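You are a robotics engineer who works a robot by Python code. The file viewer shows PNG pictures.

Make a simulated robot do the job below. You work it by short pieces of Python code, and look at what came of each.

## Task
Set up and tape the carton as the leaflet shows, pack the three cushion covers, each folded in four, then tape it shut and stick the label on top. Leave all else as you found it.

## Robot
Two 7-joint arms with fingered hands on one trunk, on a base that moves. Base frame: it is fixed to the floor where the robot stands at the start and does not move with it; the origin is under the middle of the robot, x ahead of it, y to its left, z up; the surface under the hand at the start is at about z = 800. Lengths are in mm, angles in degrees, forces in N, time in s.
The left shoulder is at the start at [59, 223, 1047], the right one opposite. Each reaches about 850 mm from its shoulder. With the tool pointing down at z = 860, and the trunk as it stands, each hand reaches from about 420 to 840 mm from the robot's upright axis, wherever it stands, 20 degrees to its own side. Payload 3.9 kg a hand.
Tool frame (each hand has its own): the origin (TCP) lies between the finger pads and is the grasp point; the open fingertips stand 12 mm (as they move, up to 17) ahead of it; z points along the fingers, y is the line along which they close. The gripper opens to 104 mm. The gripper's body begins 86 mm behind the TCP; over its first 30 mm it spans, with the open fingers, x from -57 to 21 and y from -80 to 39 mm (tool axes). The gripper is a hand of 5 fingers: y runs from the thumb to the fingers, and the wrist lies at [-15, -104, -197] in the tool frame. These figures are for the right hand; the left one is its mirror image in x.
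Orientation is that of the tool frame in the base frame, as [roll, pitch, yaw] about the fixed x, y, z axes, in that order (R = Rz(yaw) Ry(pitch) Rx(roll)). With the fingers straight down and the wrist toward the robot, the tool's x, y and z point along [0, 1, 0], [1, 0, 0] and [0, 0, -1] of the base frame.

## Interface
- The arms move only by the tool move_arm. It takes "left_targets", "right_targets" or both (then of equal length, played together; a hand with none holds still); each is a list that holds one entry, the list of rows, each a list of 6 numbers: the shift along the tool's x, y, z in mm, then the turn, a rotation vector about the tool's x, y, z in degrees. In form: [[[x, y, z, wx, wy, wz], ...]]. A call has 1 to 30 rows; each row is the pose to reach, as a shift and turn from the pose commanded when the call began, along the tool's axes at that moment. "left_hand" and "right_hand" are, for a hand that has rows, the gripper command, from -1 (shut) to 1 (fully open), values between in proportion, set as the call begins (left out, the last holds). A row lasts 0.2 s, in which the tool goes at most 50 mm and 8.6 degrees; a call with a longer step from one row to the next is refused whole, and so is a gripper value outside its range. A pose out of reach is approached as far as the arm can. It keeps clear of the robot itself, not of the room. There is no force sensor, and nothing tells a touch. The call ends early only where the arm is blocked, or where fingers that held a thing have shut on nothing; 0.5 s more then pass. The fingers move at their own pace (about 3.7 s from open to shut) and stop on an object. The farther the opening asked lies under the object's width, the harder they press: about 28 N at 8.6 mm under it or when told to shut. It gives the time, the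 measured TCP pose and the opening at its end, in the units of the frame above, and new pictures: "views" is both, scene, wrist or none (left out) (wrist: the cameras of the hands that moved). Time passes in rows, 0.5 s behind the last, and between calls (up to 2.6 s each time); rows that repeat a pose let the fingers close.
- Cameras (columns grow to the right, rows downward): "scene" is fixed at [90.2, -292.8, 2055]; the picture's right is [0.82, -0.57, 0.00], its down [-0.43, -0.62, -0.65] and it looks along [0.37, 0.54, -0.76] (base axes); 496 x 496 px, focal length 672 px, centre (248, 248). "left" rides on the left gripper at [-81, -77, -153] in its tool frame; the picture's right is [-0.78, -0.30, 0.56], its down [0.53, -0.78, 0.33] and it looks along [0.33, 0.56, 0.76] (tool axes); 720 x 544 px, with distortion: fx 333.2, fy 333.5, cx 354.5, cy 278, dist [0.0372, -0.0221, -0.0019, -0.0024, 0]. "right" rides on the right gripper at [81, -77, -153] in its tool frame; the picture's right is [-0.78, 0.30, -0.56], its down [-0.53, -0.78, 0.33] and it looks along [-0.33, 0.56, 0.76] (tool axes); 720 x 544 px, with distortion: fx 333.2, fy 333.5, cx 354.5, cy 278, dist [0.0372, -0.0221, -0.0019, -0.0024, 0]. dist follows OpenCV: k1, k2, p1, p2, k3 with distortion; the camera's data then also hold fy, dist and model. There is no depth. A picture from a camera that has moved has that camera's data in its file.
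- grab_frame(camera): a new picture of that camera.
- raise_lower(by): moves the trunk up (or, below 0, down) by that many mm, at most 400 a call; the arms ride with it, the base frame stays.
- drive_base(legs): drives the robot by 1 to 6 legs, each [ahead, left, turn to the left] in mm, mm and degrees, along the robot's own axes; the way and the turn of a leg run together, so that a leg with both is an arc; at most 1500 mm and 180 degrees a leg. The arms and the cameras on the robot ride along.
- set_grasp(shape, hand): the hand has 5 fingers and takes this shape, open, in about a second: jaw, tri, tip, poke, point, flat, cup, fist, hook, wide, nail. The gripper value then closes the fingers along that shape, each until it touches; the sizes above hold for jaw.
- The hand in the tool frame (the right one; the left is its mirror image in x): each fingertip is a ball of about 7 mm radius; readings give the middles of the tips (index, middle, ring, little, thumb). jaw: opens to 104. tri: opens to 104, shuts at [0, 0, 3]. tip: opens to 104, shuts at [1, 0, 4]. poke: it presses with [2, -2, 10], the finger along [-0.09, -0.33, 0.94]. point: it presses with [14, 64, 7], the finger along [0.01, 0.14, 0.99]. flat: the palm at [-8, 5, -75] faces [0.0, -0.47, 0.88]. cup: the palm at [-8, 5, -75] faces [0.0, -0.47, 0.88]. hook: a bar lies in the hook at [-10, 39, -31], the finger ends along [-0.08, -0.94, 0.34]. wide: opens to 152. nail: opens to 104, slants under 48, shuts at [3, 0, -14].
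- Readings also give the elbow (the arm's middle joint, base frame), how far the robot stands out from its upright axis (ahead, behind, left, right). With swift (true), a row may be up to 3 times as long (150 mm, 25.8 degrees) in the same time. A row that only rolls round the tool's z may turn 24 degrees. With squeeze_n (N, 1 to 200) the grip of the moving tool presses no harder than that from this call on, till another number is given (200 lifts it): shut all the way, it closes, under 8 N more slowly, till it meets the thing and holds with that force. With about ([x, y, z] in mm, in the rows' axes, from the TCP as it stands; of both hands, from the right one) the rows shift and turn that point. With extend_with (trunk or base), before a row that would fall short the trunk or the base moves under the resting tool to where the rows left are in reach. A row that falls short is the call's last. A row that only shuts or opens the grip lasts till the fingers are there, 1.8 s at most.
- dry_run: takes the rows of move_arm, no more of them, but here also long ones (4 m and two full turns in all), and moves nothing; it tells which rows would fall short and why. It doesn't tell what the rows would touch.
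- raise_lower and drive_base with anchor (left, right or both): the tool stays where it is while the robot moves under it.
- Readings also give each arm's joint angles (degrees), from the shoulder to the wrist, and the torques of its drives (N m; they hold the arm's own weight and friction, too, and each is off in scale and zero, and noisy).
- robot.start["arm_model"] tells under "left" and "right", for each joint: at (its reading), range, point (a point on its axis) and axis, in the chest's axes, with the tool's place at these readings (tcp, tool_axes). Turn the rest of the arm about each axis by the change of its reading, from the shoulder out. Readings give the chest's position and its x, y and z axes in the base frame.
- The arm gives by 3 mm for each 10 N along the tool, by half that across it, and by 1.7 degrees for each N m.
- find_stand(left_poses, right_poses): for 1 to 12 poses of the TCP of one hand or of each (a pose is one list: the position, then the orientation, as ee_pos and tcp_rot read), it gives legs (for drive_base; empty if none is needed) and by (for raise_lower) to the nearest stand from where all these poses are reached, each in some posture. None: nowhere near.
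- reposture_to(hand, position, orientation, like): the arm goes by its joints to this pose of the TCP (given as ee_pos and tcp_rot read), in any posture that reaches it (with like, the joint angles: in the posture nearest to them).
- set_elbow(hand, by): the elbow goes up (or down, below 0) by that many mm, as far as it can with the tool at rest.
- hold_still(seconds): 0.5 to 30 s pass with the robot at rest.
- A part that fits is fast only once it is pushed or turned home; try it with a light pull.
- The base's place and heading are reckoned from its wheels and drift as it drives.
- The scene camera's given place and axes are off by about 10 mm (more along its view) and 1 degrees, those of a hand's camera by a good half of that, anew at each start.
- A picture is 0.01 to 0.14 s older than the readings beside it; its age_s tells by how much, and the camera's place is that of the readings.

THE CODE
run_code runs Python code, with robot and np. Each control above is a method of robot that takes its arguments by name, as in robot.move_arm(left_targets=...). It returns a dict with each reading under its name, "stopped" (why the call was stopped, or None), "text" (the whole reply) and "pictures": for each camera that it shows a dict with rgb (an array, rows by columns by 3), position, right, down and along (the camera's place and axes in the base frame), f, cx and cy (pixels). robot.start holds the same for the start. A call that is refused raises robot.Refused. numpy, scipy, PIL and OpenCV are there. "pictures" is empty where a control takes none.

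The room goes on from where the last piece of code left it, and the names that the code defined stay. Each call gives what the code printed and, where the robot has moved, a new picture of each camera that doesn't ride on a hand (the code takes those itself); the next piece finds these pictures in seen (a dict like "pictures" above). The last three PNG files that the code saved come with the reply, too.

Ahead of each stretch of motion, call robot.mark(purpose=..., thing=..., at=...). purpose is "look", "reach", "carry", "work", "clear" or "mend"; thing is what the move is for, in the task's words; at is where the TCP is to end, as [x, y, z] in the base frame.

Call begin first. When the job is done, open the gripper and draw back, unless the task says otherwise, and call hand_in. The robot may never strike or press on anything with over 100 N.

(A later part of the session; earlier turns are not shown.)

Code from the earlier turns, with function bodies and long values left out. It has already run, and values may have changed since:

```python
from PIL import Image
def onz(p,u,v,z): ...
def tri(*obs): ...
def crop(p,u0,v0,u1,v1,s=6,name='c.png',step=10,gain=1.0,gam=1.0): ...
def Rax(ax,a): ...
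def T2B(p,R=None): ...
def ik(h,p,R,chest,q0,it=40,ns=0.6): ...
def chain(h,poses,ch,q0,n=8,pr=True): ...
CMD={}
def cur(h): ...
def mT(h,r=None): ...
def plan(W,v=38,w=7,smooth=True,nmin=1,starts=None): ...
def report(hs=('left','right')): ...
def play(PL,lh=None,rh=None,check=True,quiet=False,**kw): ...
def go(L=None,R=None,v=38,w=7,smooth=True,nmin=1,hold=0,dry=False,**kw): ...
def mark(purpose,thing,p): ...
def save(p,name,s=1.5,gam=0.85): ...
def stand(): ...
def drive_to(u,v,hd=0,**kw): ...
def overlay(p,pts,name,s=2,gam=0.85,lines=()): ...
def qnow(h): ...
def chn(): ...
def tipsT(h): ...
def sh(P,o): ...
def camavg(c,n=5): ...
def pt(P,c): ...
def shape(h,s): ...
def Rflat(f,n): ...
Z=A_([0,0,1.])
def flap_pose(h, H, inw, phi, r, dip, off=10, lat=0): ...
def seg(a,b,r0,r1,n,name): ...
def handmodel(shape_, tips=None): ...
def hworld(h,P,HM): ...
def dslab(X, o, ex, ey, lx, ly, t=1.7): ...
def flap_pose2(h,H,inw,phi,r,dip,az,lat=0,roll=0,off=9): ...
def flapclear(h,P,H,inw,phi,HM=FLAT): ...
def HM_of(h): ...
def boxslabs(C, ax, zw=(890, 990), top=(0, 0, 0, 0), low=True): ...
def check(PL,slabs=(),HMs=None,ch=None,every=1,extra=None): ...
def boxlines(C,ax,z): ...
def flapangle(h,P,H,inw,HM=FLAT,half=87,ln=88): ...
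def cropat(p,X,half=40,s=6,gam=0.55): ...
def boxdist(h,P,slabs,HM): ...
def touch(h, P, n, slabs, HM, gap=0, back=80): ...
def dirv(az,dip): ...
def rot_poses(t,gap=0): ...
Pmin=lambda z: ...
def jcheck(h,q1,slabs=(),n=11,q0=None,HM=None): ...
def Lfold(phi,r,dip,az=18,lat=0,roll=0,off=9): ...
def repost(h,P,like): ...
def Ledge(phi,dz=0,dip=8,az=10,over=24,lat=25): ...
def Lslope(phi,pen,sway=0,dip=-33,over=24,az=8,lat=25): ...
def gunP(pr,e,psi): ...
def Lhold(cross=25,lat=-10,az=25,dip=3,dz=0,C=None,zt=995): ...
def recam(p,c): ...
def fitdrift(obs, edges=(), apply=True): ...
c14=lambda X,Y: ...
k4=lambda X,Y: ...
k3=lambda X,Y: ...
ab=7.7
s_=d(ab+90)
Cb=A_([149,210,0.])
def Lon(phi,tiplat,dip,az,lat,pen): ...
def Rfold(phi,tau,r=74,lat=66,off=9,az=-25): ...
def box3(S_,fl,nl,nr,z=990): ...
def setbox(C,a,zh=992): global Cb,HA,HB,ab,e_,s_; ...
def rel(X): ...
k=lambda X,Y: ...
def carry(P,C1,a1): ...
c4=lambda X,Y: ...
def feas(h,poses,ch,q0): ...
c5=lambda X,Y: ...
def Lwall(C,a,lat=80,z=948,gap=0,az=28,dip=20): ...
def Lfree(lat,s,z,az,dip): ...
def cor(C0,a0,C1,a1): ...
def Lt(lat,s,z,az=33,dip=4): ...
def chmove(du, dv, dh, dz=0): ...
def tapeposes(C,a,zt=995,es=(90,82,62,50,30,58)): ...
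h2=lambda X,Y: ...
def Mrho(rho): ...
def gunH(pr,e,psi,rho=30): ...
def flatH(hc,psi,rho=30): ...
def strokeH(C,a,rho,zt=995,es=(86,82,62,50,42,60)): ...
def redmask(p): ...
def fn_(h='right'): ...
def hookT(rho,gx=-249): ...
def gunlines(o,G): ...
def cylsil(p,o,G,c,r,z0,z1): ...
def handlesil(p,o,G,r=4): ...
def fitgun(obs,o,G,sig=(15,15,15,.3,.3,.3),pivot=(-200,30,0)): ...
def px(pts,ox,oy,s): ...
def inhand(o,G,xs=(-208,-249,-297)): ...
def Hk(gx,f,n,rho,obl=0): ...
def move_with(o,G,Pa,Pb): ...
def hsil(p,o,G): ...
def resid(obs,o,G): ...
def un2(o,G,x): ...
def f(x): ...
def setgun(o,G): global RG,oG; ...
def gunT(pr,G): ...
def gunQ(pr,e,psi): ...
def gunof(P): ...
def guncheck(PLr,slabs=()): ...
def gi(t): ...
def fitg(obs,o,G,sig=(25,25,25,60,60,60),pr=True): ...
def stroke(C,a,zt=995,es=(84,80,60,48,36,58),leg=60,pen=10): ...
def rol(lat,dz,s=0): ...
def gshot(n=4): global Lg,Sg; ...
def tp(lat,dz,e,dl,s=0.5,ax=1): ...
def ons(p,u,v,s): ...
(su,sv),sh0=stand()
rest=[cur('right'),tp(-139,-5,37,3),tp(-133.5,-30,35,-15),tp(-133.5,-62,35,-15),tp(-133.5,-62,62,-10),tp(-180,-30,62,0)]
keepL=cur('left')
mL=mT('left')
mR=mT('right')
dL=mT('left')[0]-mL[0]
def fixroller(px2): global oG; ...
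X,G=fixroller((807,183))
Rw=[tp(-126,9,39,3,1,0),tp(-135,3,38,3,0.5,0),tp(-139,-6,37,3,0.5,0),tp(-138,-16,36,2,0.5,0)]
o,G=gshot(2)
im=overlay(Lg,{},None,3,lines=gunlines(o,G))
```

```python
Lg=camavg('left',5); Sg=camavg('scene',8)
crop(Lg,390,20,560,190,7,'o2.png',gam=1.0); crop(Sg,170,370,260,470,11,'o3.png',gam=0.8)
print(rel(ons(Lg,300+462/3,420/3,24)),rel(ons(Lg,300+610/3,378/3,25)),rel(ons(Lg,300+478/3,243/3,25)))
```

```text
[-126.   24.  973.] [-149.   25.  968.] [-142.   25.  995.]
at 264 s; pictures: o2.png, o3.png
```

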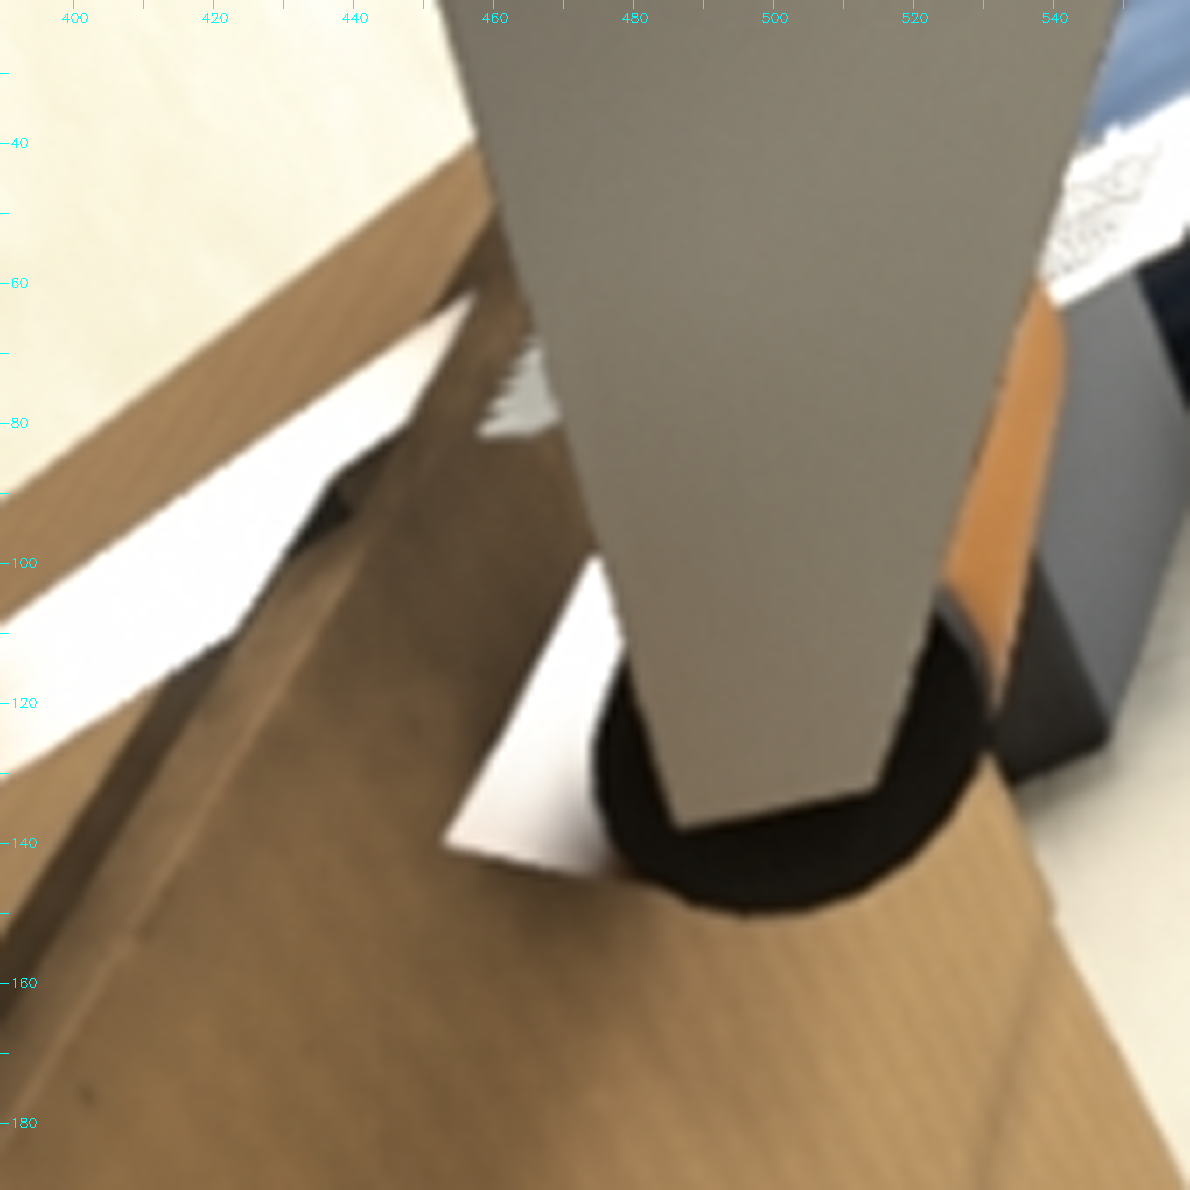

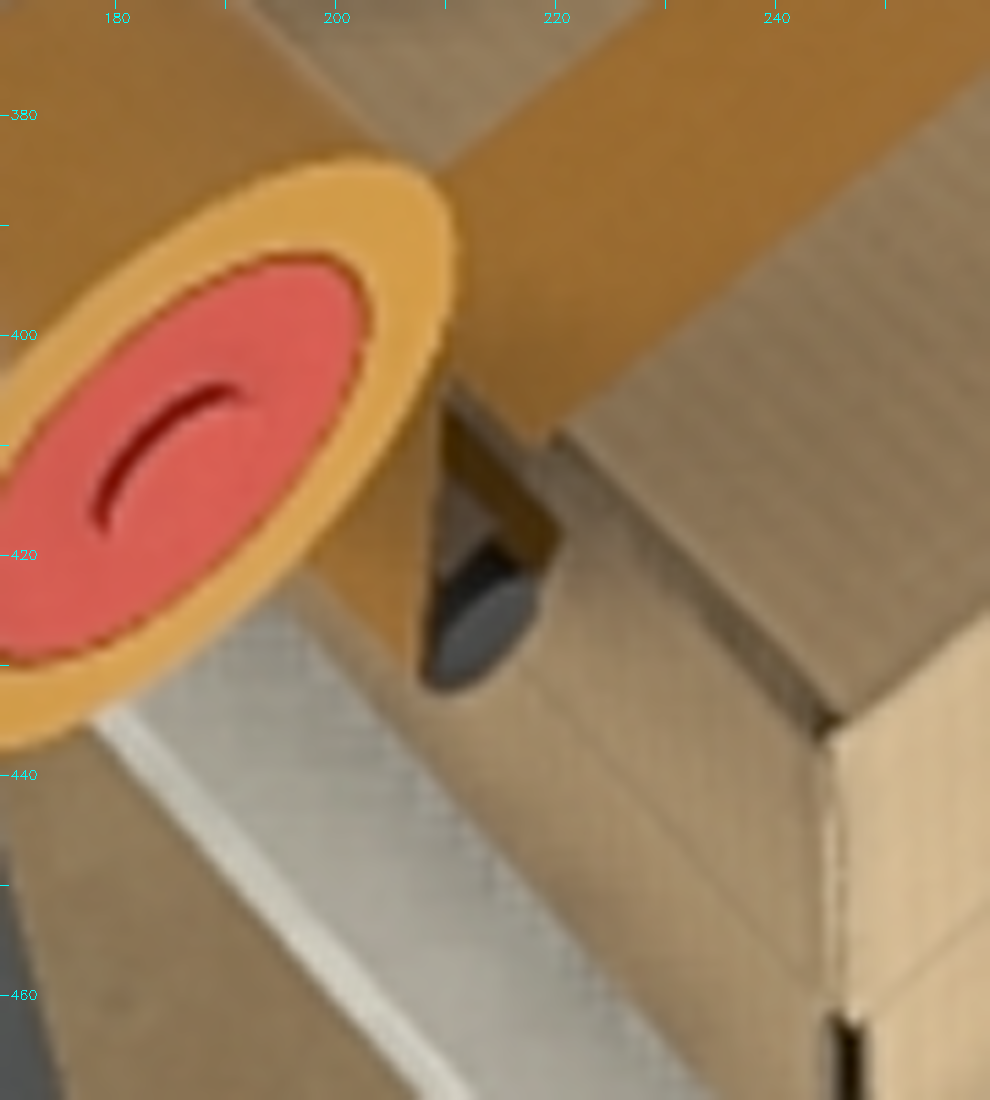

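```python
a=px([(443,843)],390,20,7)[0]; b=px([(595,556)],390,20,7)[0]; c=px([(562,540)],170,370,11)[0]
print('right corner',tri((Lg,*b),(Sg,*c)), rel(tri((Lg,*b),(Sg,*c))[0]))
for s in(20,24,28): print(s,rel(ons(Lg,*a,s)),rel(ons(Lg,*b,s-48)),rel(ons(Sg,*c,s-48)))
for n,p_ in(('tape end L',(235,635)),('tape end R',(473,295))): print(n,rel(onz(Lg,*px([p_],390,20,7)[0],995)))
print('tape end R scene',rel(onz(Sg,*px([(535,455)],170,370,11)[0],995)))
print('wall top',rel(ons(Lg,*px([(140,935)],390,20,7)[0],50)),rel(onz(Lg,*px([(140,935)],390,20,7)[0],987)),rel(Lg['position']))
X=ons(Lg,*px([(792,750)],390,20,7)[0],25); print('roller',rel(X))
```

```text
right corner (array([ 32.7, 201.4, 970.2]), [0.9, 0.9]) [-125.  -27.  970.]
20 [-124.   20.  972.] [-124.  -28.  970.] [-127.  -28.  973.]
24 [-126.   24.  973.] [-125.  -24.  971.] [-124.  -24.  963.]
28 [-128.   28.  975.] [-127.  -20.  972.] [-121.  -20.  954.]
tape end L [-125.   32.  995.]
tape end R [-129.  -15.  995.]
tape end R scene [-127.  -24.  995.]
wall top [-118.   50.  987.] [-119.   51.  987.] [-203.  183. 1031.]
roller [-149.   25.  968.]
at 264 s; pictures: none, as the robot has not moved
```

```python
o,G=gunof(mT('right')); X=ons(Lg,*px([(792,750)],390,20,7)[0],(o-Cb)@s_+25)-25*s_
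# the shift is a turn about the grip
ang=np.degrees((X-o)@G[:,1]/270); G=Rax(G[:,2],ang)@G; setgun(X,G); print(ang,rel(X))
P=tp(-140,-14,36,0,0.5,0)
mark('work','tape, onto the near end wall',P[0])
go(R=P,v=7,w=2.5); fn_()
o,G=gshot(5)
crop(Lg,390,20,560,190,6,'o2.png',gam=1.0); crop(Sg,170,370,260,470,9,'o3.png',gam=0.8)
```

```text
-2.507561323534763 [-149.    1.  968.]
R p [-213.5  280.  1134.5] dp [ 0.   0.3 -0.5] dr [-0.2  0.1  0. ] w 8.2 q [ 125.    7. -122.  130.  153.   52.   -2.] tq [11.4  2.2  7.4 -3.  -0.8  1.9 -0.5]
x,f,n [[7.0, 2.0, 28.0], [-10.0, -1.0, 27.0], [-26.0, 0.0, 27.0], [-44.0, 17.0, 32.0], [52.0, 53.0, 9.0]] w 8.2
model roller [-140.    0.  980.]
at 265 s; pictures: scene, o2.png, o3.png
```

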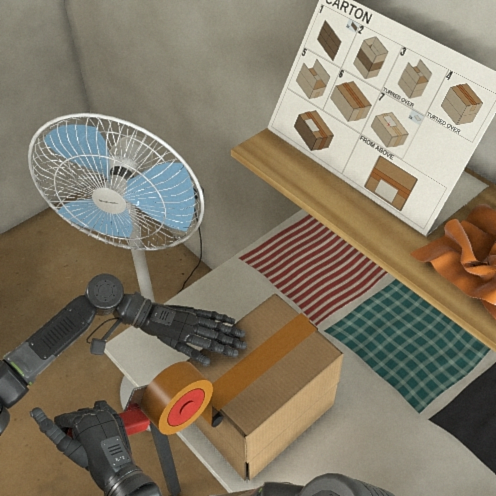

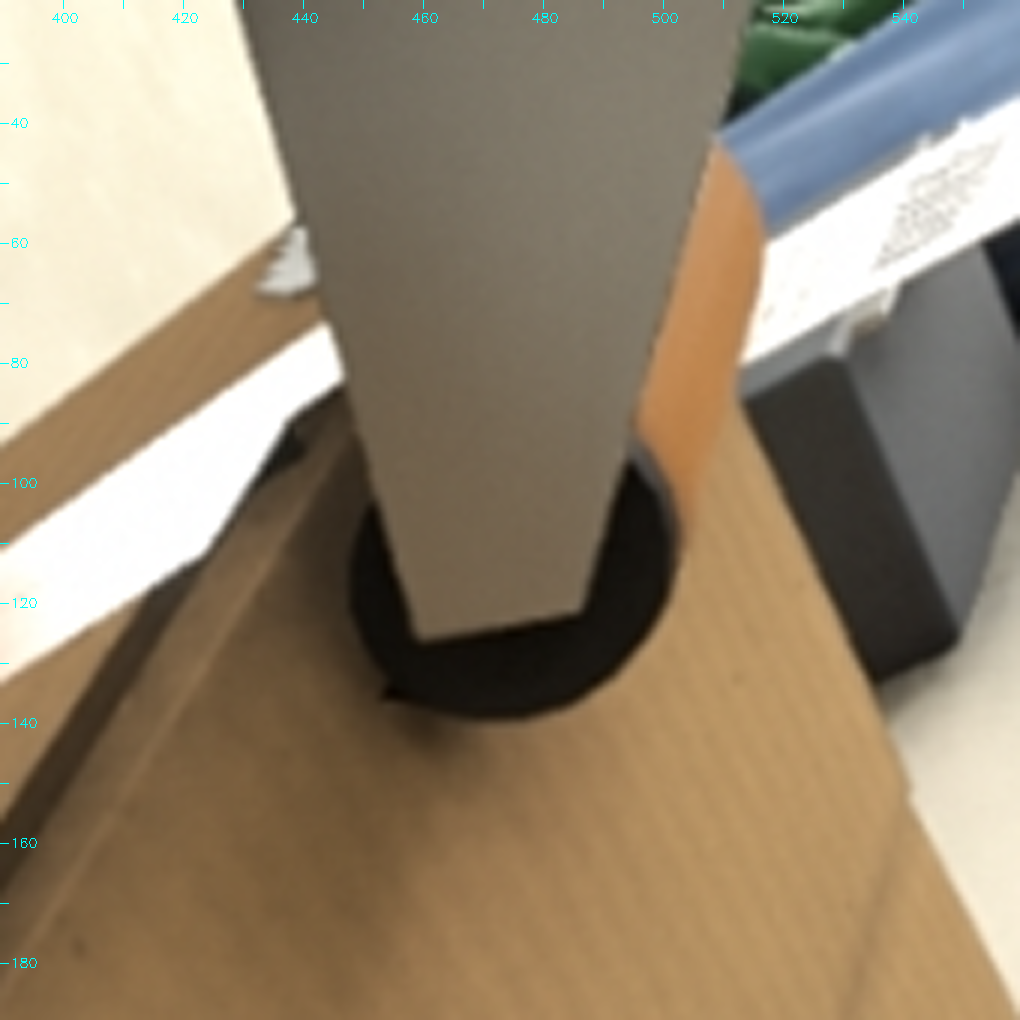

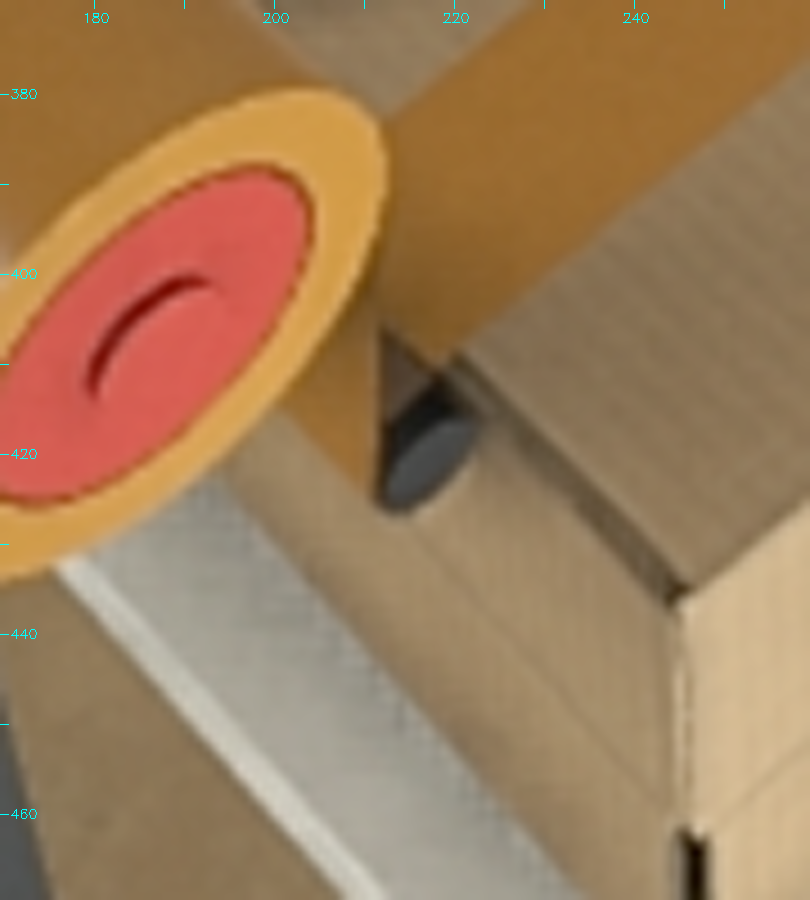

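```python
X=ons(Lg,*px([(515,562)],390,20,6)[0],25.5); print('roller',rel(X),'end',rel(ons(Lg,*px([(383,697)],390,20,6)[0],24)))
Rw=[tp(-134,-13,35,0,0.5,0),tp(-131,-13,35,-4,0.5,3),tp(-131,-22,35,-8,0.5,4)]
mark('work','tape, onto the near end wall',Rw[-1][0])
go(R=Rw,v=5,w=2.5); fn_()
o,G=gshot(5)
crop(Lg,380,20,560,200,6,'o2.png',gam=1.0); crop(Sg,170,370,260,470,9,'o3.png',gam=0.8)
```

```text
roller [-141.   25.  981.] end [-127.   24.  976.]
R p [-199.4  279.7 1127.6] dp [-0.1 -0.2  0.4] dr [ 0.2  0.3 -0.1] w 7.8 q [ 123.    8. -124.  128.  150.   51.   -2.] tq [12.3  3.3  7.6 -2.6 -0.8  1.9 -0.6]
x,f,n [[6.0, 1.0, 27.0], [-10.0, -1.0, 27.0], [-26.0, -1.0, 28.0], [-44.0, 17.0, 31.0], [52.0, 53.0, 9.0]] w 7.8
model roller [-124.    1.  976.]
at 267 s; pictures: scene, o2.png, o3.png
```

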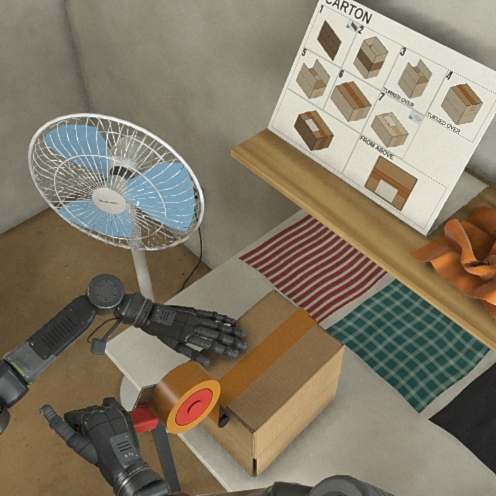

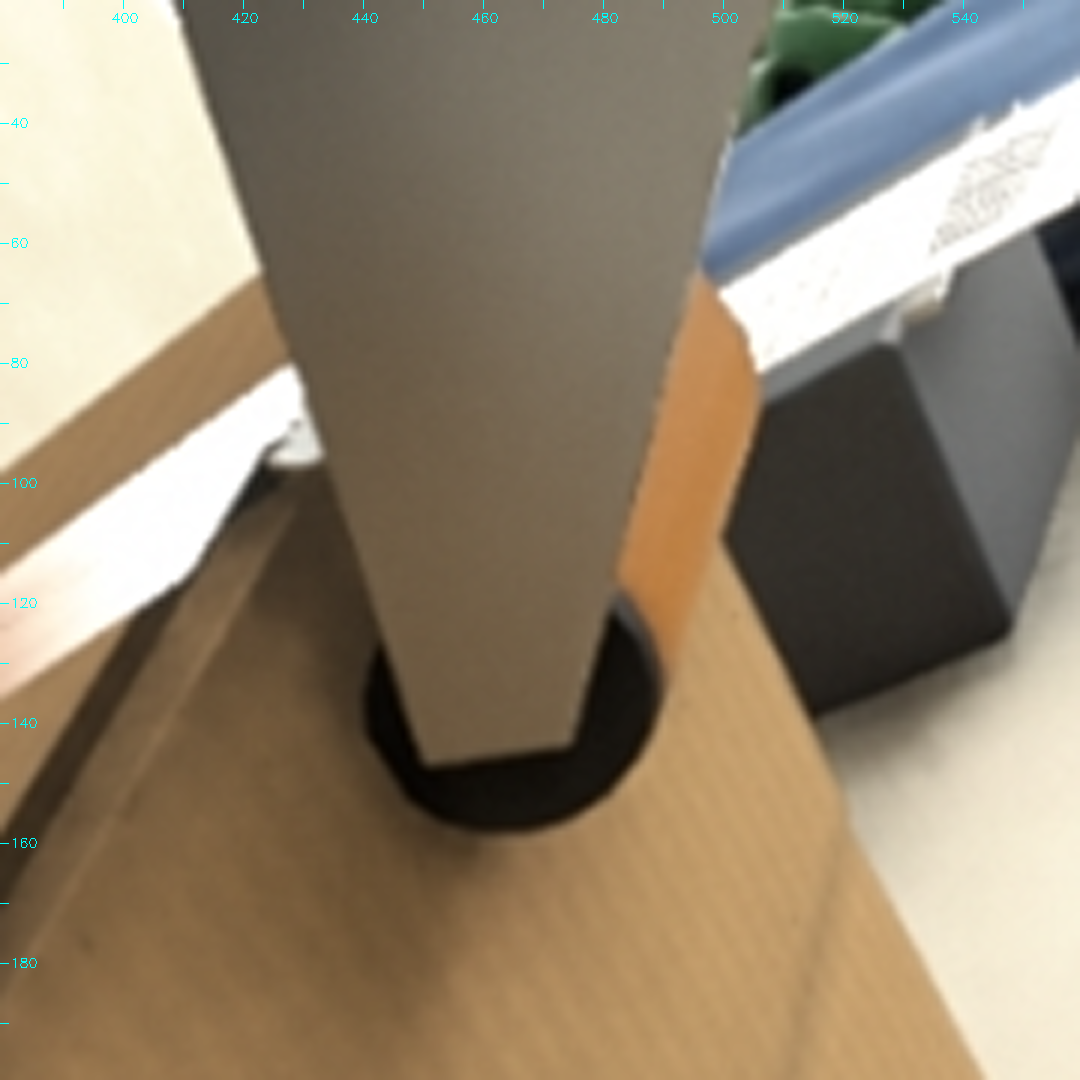

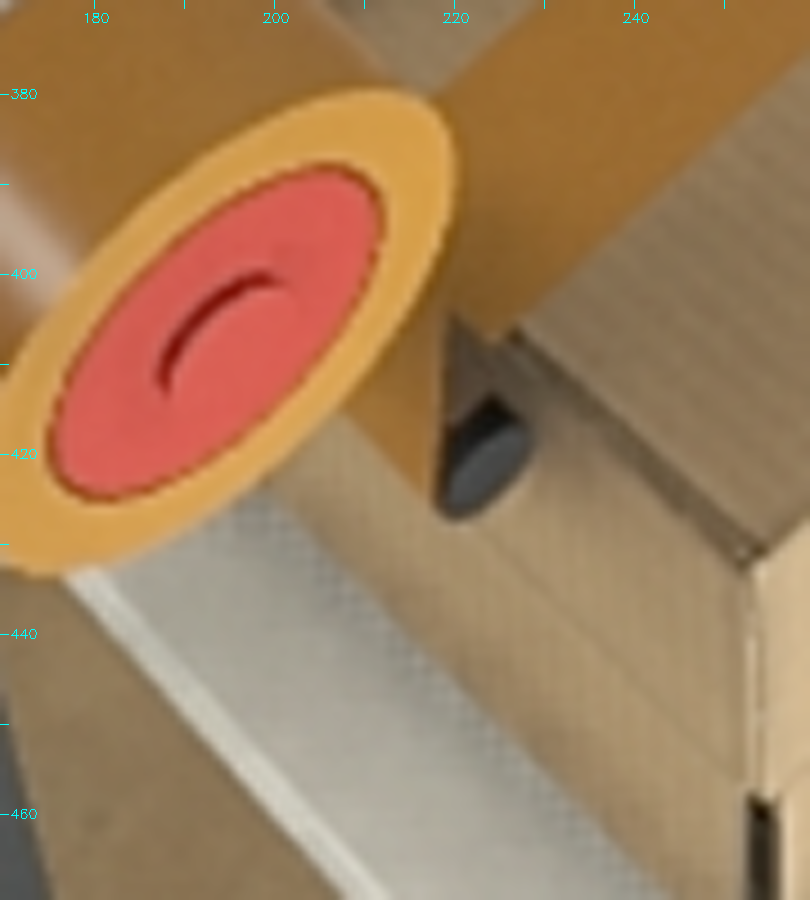

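```python
crop(Sg,150,260,370,490,4,'o3.png',gam=0.8); save(Lg,'o2.png',2); report(); print(rel(tipsT('left')))
```

```text
L p [ 93.3 340.1 934. ] dp [-0.4 -0.1  9.5] dr [-2.2 -1.2 -0.3] w 0.0 q [ 60.  33. -45.  58. 114. -69. -72.] tq [16.   3.   4.8  2.9  0.6  0.  -0. ]
R p [-199.4  279.7 1127.6] dp [-0.1 -0.2  0.4] dr [ 0.2  0.3 -0.1] w 7.8 q [ 123.    8. -124.  128.  150.   51.   -2.] tq [12.3  3.3  7.6 -2.6 -0.8  1.9 -0.6]
[[ -32.   42. 1003.]
 [  -9.   46. 1000.]
 [   6.   65. 1002.]
 [  10.   99. 1002.]
 [ -81.   66. 1003.]]
at 267 s; pictures: o3.png, o2.png
```

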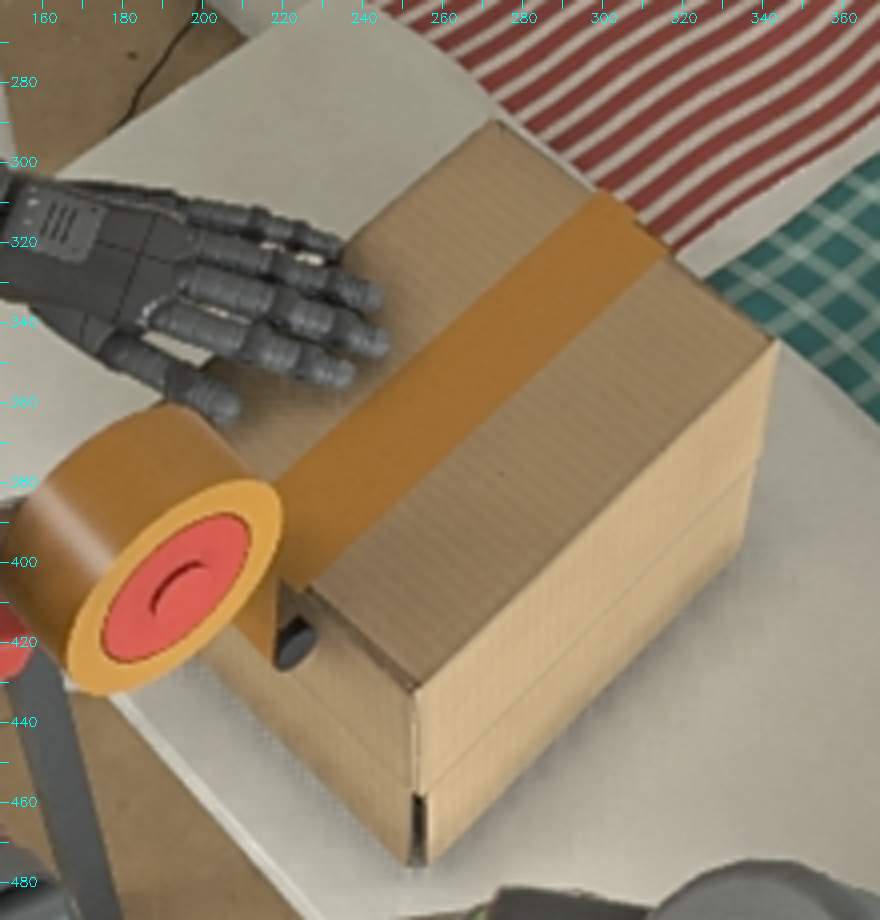

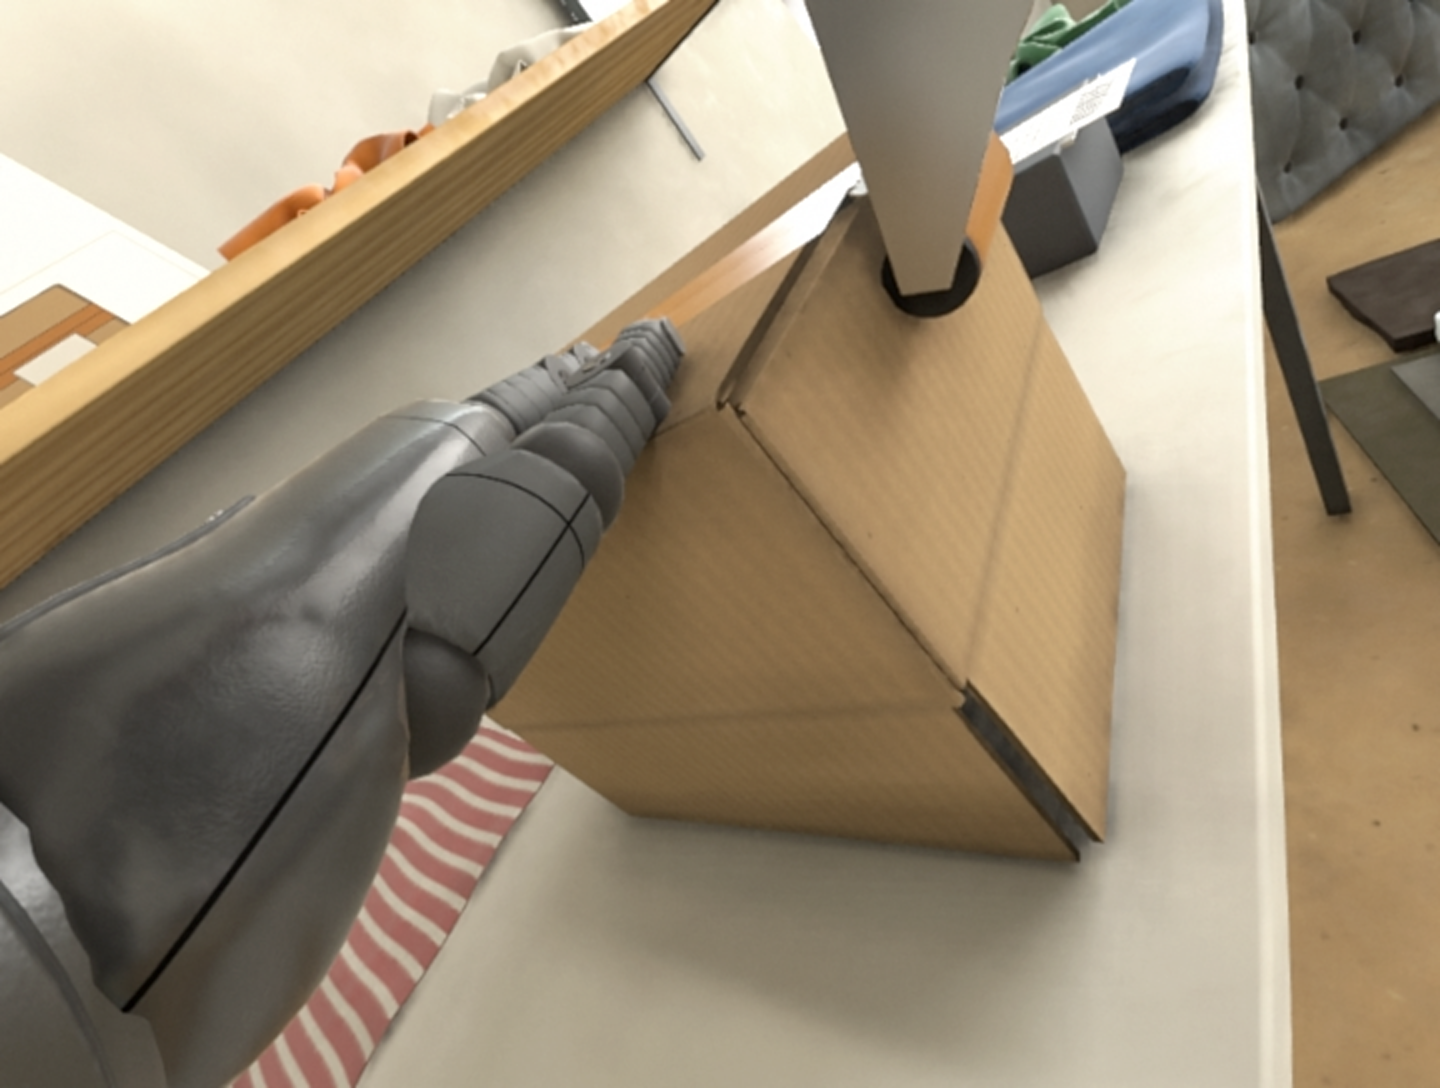

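```python
fl=onz(Sg,*c4(498,120),992); fr=onz(Sg,*c4(779,338),992); nr=onz(Sg,*c4(419,690),991); nl=onz(Lg,*h2(733,407),991)
print(fl,fr,nr,nl); Cn=(fl+nr)/2; an=np.degrees(np.arctan2(*(fr-nr)[[1,0]])); print(Cn,an,np.degrees(np.arctan2(*(nl-nr)[[1,0]])))
old=(Cb.copy(),ab); setbox(Cn,an)
a=px([(513,712)],380,20,6)[0]; b=px([(485,470)],170,370,9)[0]
for s in(20,24,28): print(s,rel(ons(Lg,*a,s)),rel(ons(Sg,*b,s-51)))
print('teeth',rel(ons(Lg,*px([(265,458)],380,20,6)[0],24)))
print('wall top',rel(onz(Lg,*px([(160,760)],380,20,6)[0],987)),rel(onz(Lg,*px([(290,515)],380,20,6)[0],987)))
```

```text
[283.75 332.96 992.  ] [291.79 151.86 992.  ] [ 51.81 135.13 991.  ] [ 40.77 317.65 991.  ]
[167.78 234.04 991.5 ] 3.9886264516228076 93.45995313653846
20 [-137.   20.  968.] [-139.  -31.  970.]
24 [-139.   24.  970.] [-135.  -27.  960.]
28 [-140.   28.  971.] [-132.  -23.  949.]
teeth [-132.   24.  998.]
wall top [-120.   42.  987.] [-120.   -2.  987.]
at 267 s; pictures: none, as the robot has not moved
```

```python
o,G=gunof(mT('right')); X=ons(Lg,*px([(513,712)],380,20,6)[0],24.5)-25*s_; print('model',rel(o),'seen',rel(X))
ang=np.degrees((X-o)@G[:,1]/270); setgun(X,Rax(G[:,2],ang)@G)
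Lp=sh(cur('left'),-6*Z)
Rw=[tp(-136,-28,34,-2,-0.5,0),tp(-133,-40,34,-5,-0.5,1),tp(-132,-52,34,-6,-0.5,1)]
mark('work','tape, down the near end wall',Rw[-1][0])
PL=plan({'right':Rw},v=6,w=2); PL['right']=[cur('right')]*2+PL['right']; PL['left']=[Lp]*len(PL['right'])
play(PL); fn_(); print(rel(tipsT('left')))
o,G=gshot(5)
crop(Lg,380,20,600,260,5,'o2.png',gam=1.0); crop(Sg,150,260,370,490,4,'o3.png',gam=0.8)
```

```text
model [-134.    4.  976.] seen [-139.   -1.  970.]
R p [-201.   266.1 1093.3] dp [-2.  -0.5  0.2] dr [-0.1  0.7 -0.1] w 7.8 q [ 111.   14. -121.  128.  143.   46.  -12.] tq [13.2  1.4  7.6 -2.7 -1.   2.1 -0.7]
L p [ 93.7 339.8 932.5] dp [-0.1 -0.4 14. ] dr [-2.7 -1.3 -0.2] w 0.0 q [ 59.  33. -44.  57. 114. -69. -73.] tq [12.4  3.2  2.3  1.7 -0.6 -0.2 -0.4]
x,f,n [[8.0, 2.0, 27.0], [-10.0, -2.0, 27.0], [-27.0, -2.0, 29.0], [-44.0, 16.0, 31.0], [52.0, 53.0, 9.0]] w 7.8
[[ -40.   40. 1002.]
 [ -15.   41. 1000.]
 [  -1.   61. 1001.]
 [   5.   94. 1000.]
 [ -88.   67. 1002.]]
model roller [-132.   -2.  945.]
at 270 s; pictures: scene, o2.png, o3.png
```

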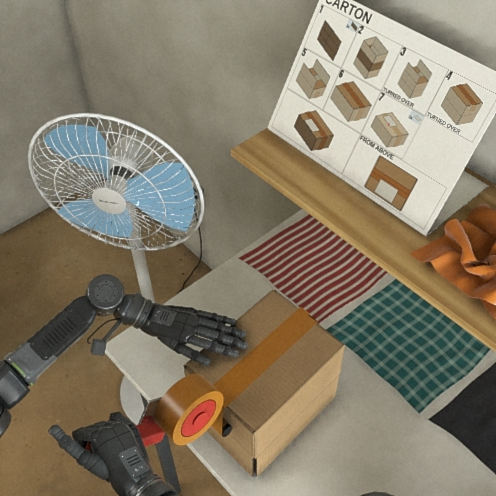

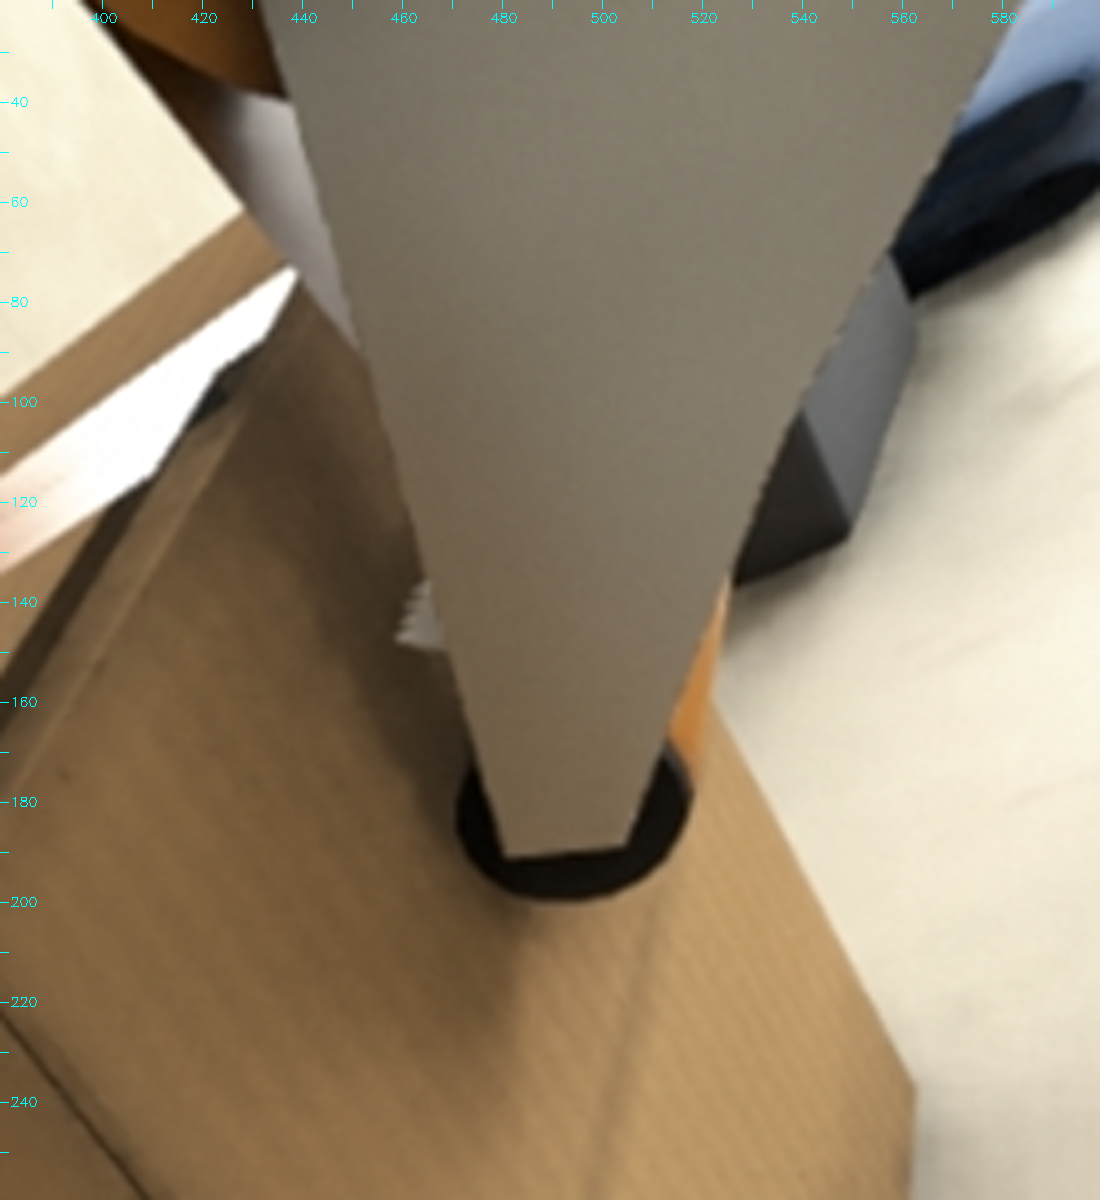

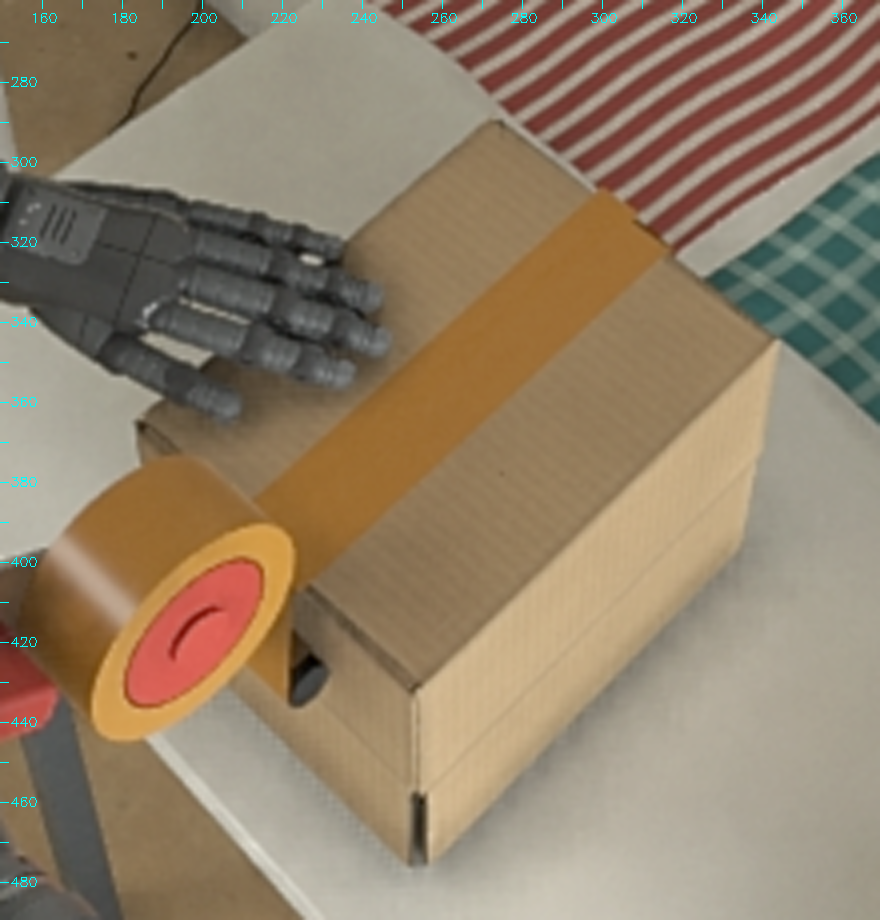

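```python
a=px([(574,812)],380,20,5)[0]; b=px([(308,683)],150,260,4)[0]
for s in(20,24,28): print(s,rel(ons(Lg,*a,s)),rel(ons(Sg,*b,s-51)))
print('teeth',rel(ons(Lg,*px([(397,640)],380,20,5)[0],24)))
print('nl top',rel(onz(Lg,*h2(735,412),988)))
crop(Lg,400,70,540,220,8,'o2.png',gam=0.55); crop(Sg,190,385,260,455,15,'o3.png',gam=0.6)
```

```text
20 [-139.   20.  939.] [-133.  -31.  929.]
24 [-140.   24.  941.] [-130.  -27.  919.]
28 [-142.   28.  943.] [-127.  -23.  908.]
teeth [-133.   24.  967.]
nl top [-119.   91.  988.]
at 270 s; pictures: o2.png, o3.png
```

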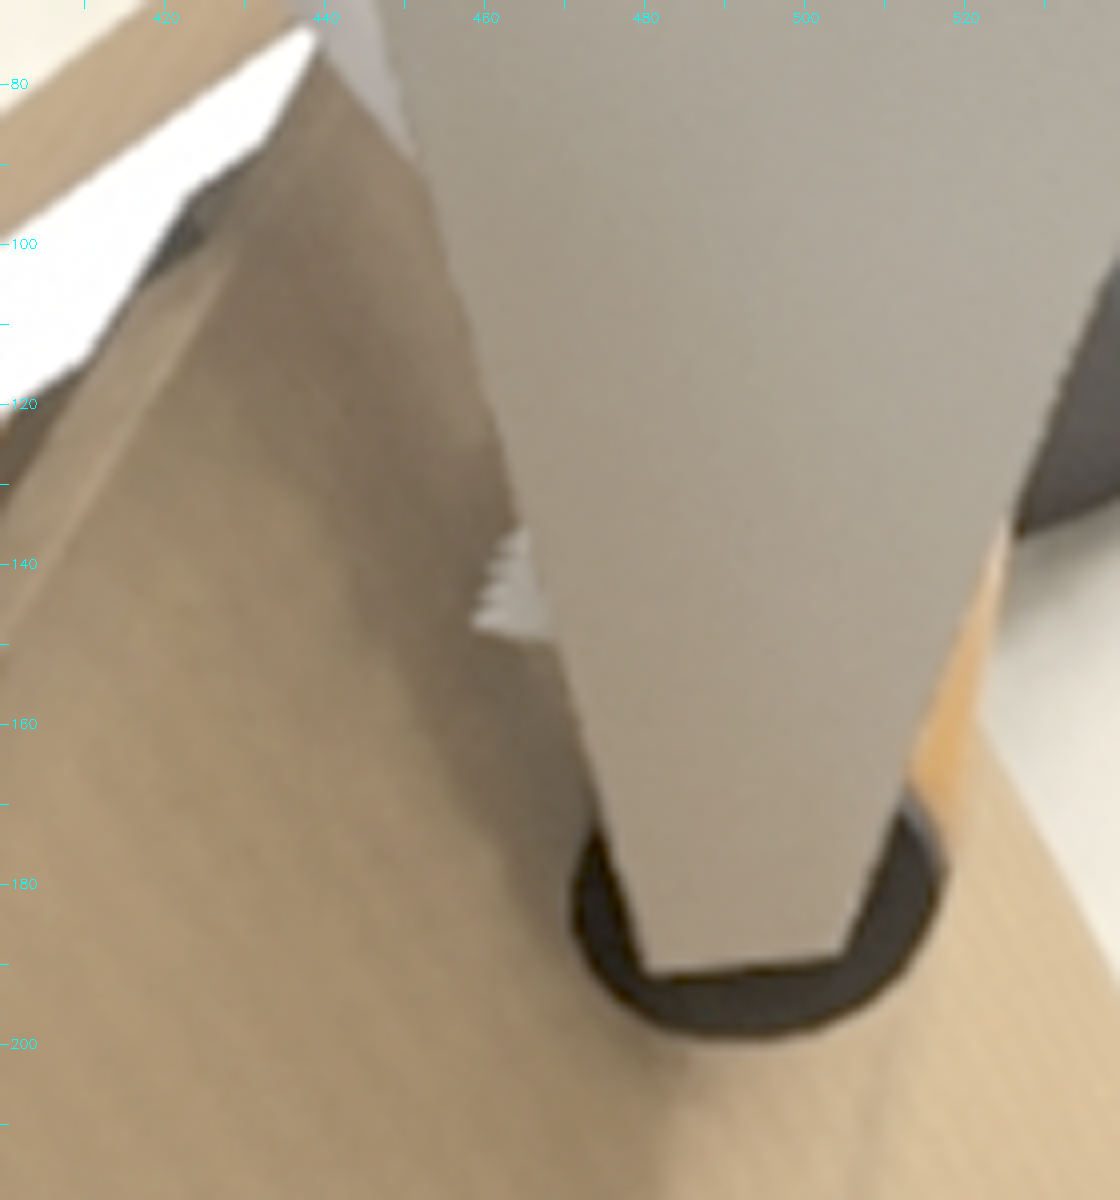

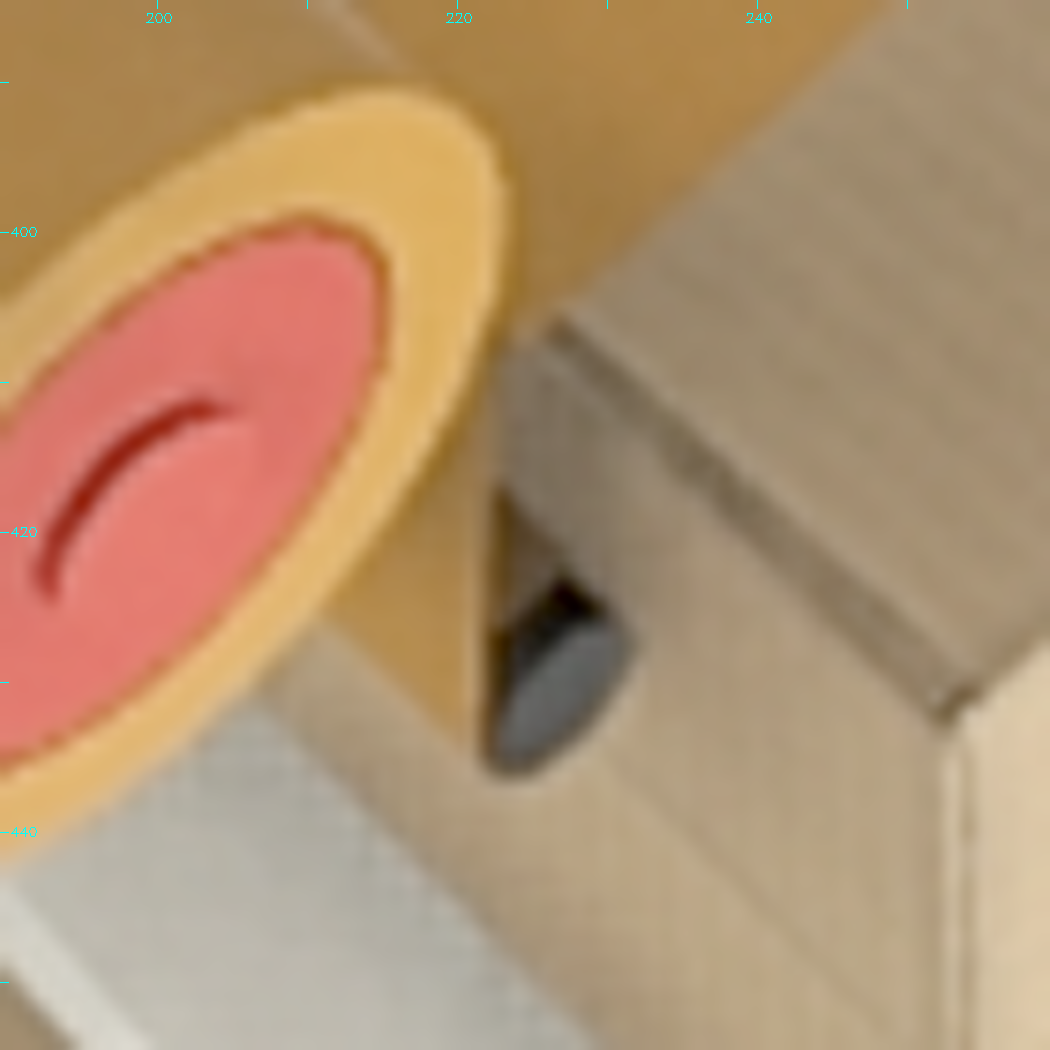

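```python
o,G=gunof(mT('right')); print(rel(o))
Rw=[tp(-134,-58,42,-2,-0.5,0),tp(-141,-68,45,0,-0.5,0),tp(-165,-70,42,0,-0.5,0)]
mark('work','tape, cut off at the near wall',Rw[-1][0])
go(R=Rw,v=8,w=2.5); fn_()
o,G=gshot(5)
save(Lg,'o2.png',2); crop(Sg,150,260,370,490,4,'o3.png',gam=0.8)
```

```text
[-132.   -2.  945.]
R p [-213.8  265.1 1102. ] dp [-0.3 -0.5 -0. ] dr [-0.2 -0.  -0. ] w 7.6 q [ 110.   14. -120.  129.  146.   45.   -8.] tq [12.4  1.3  8.7 -0.5 -0.8  1.6 -0.4]
x,f,n [[8.0, 2.0, 27.0], [-10.0, -3.0, 27.0], [-26.0, -2.0, 27.0], [-44.0, 16.0, 31.0], [52.0, 53.0, 9.0]] w 7.6
model roller [-165.   -2.  925.]
at 272 s; pictures: scene, o2.png, o3.png
```

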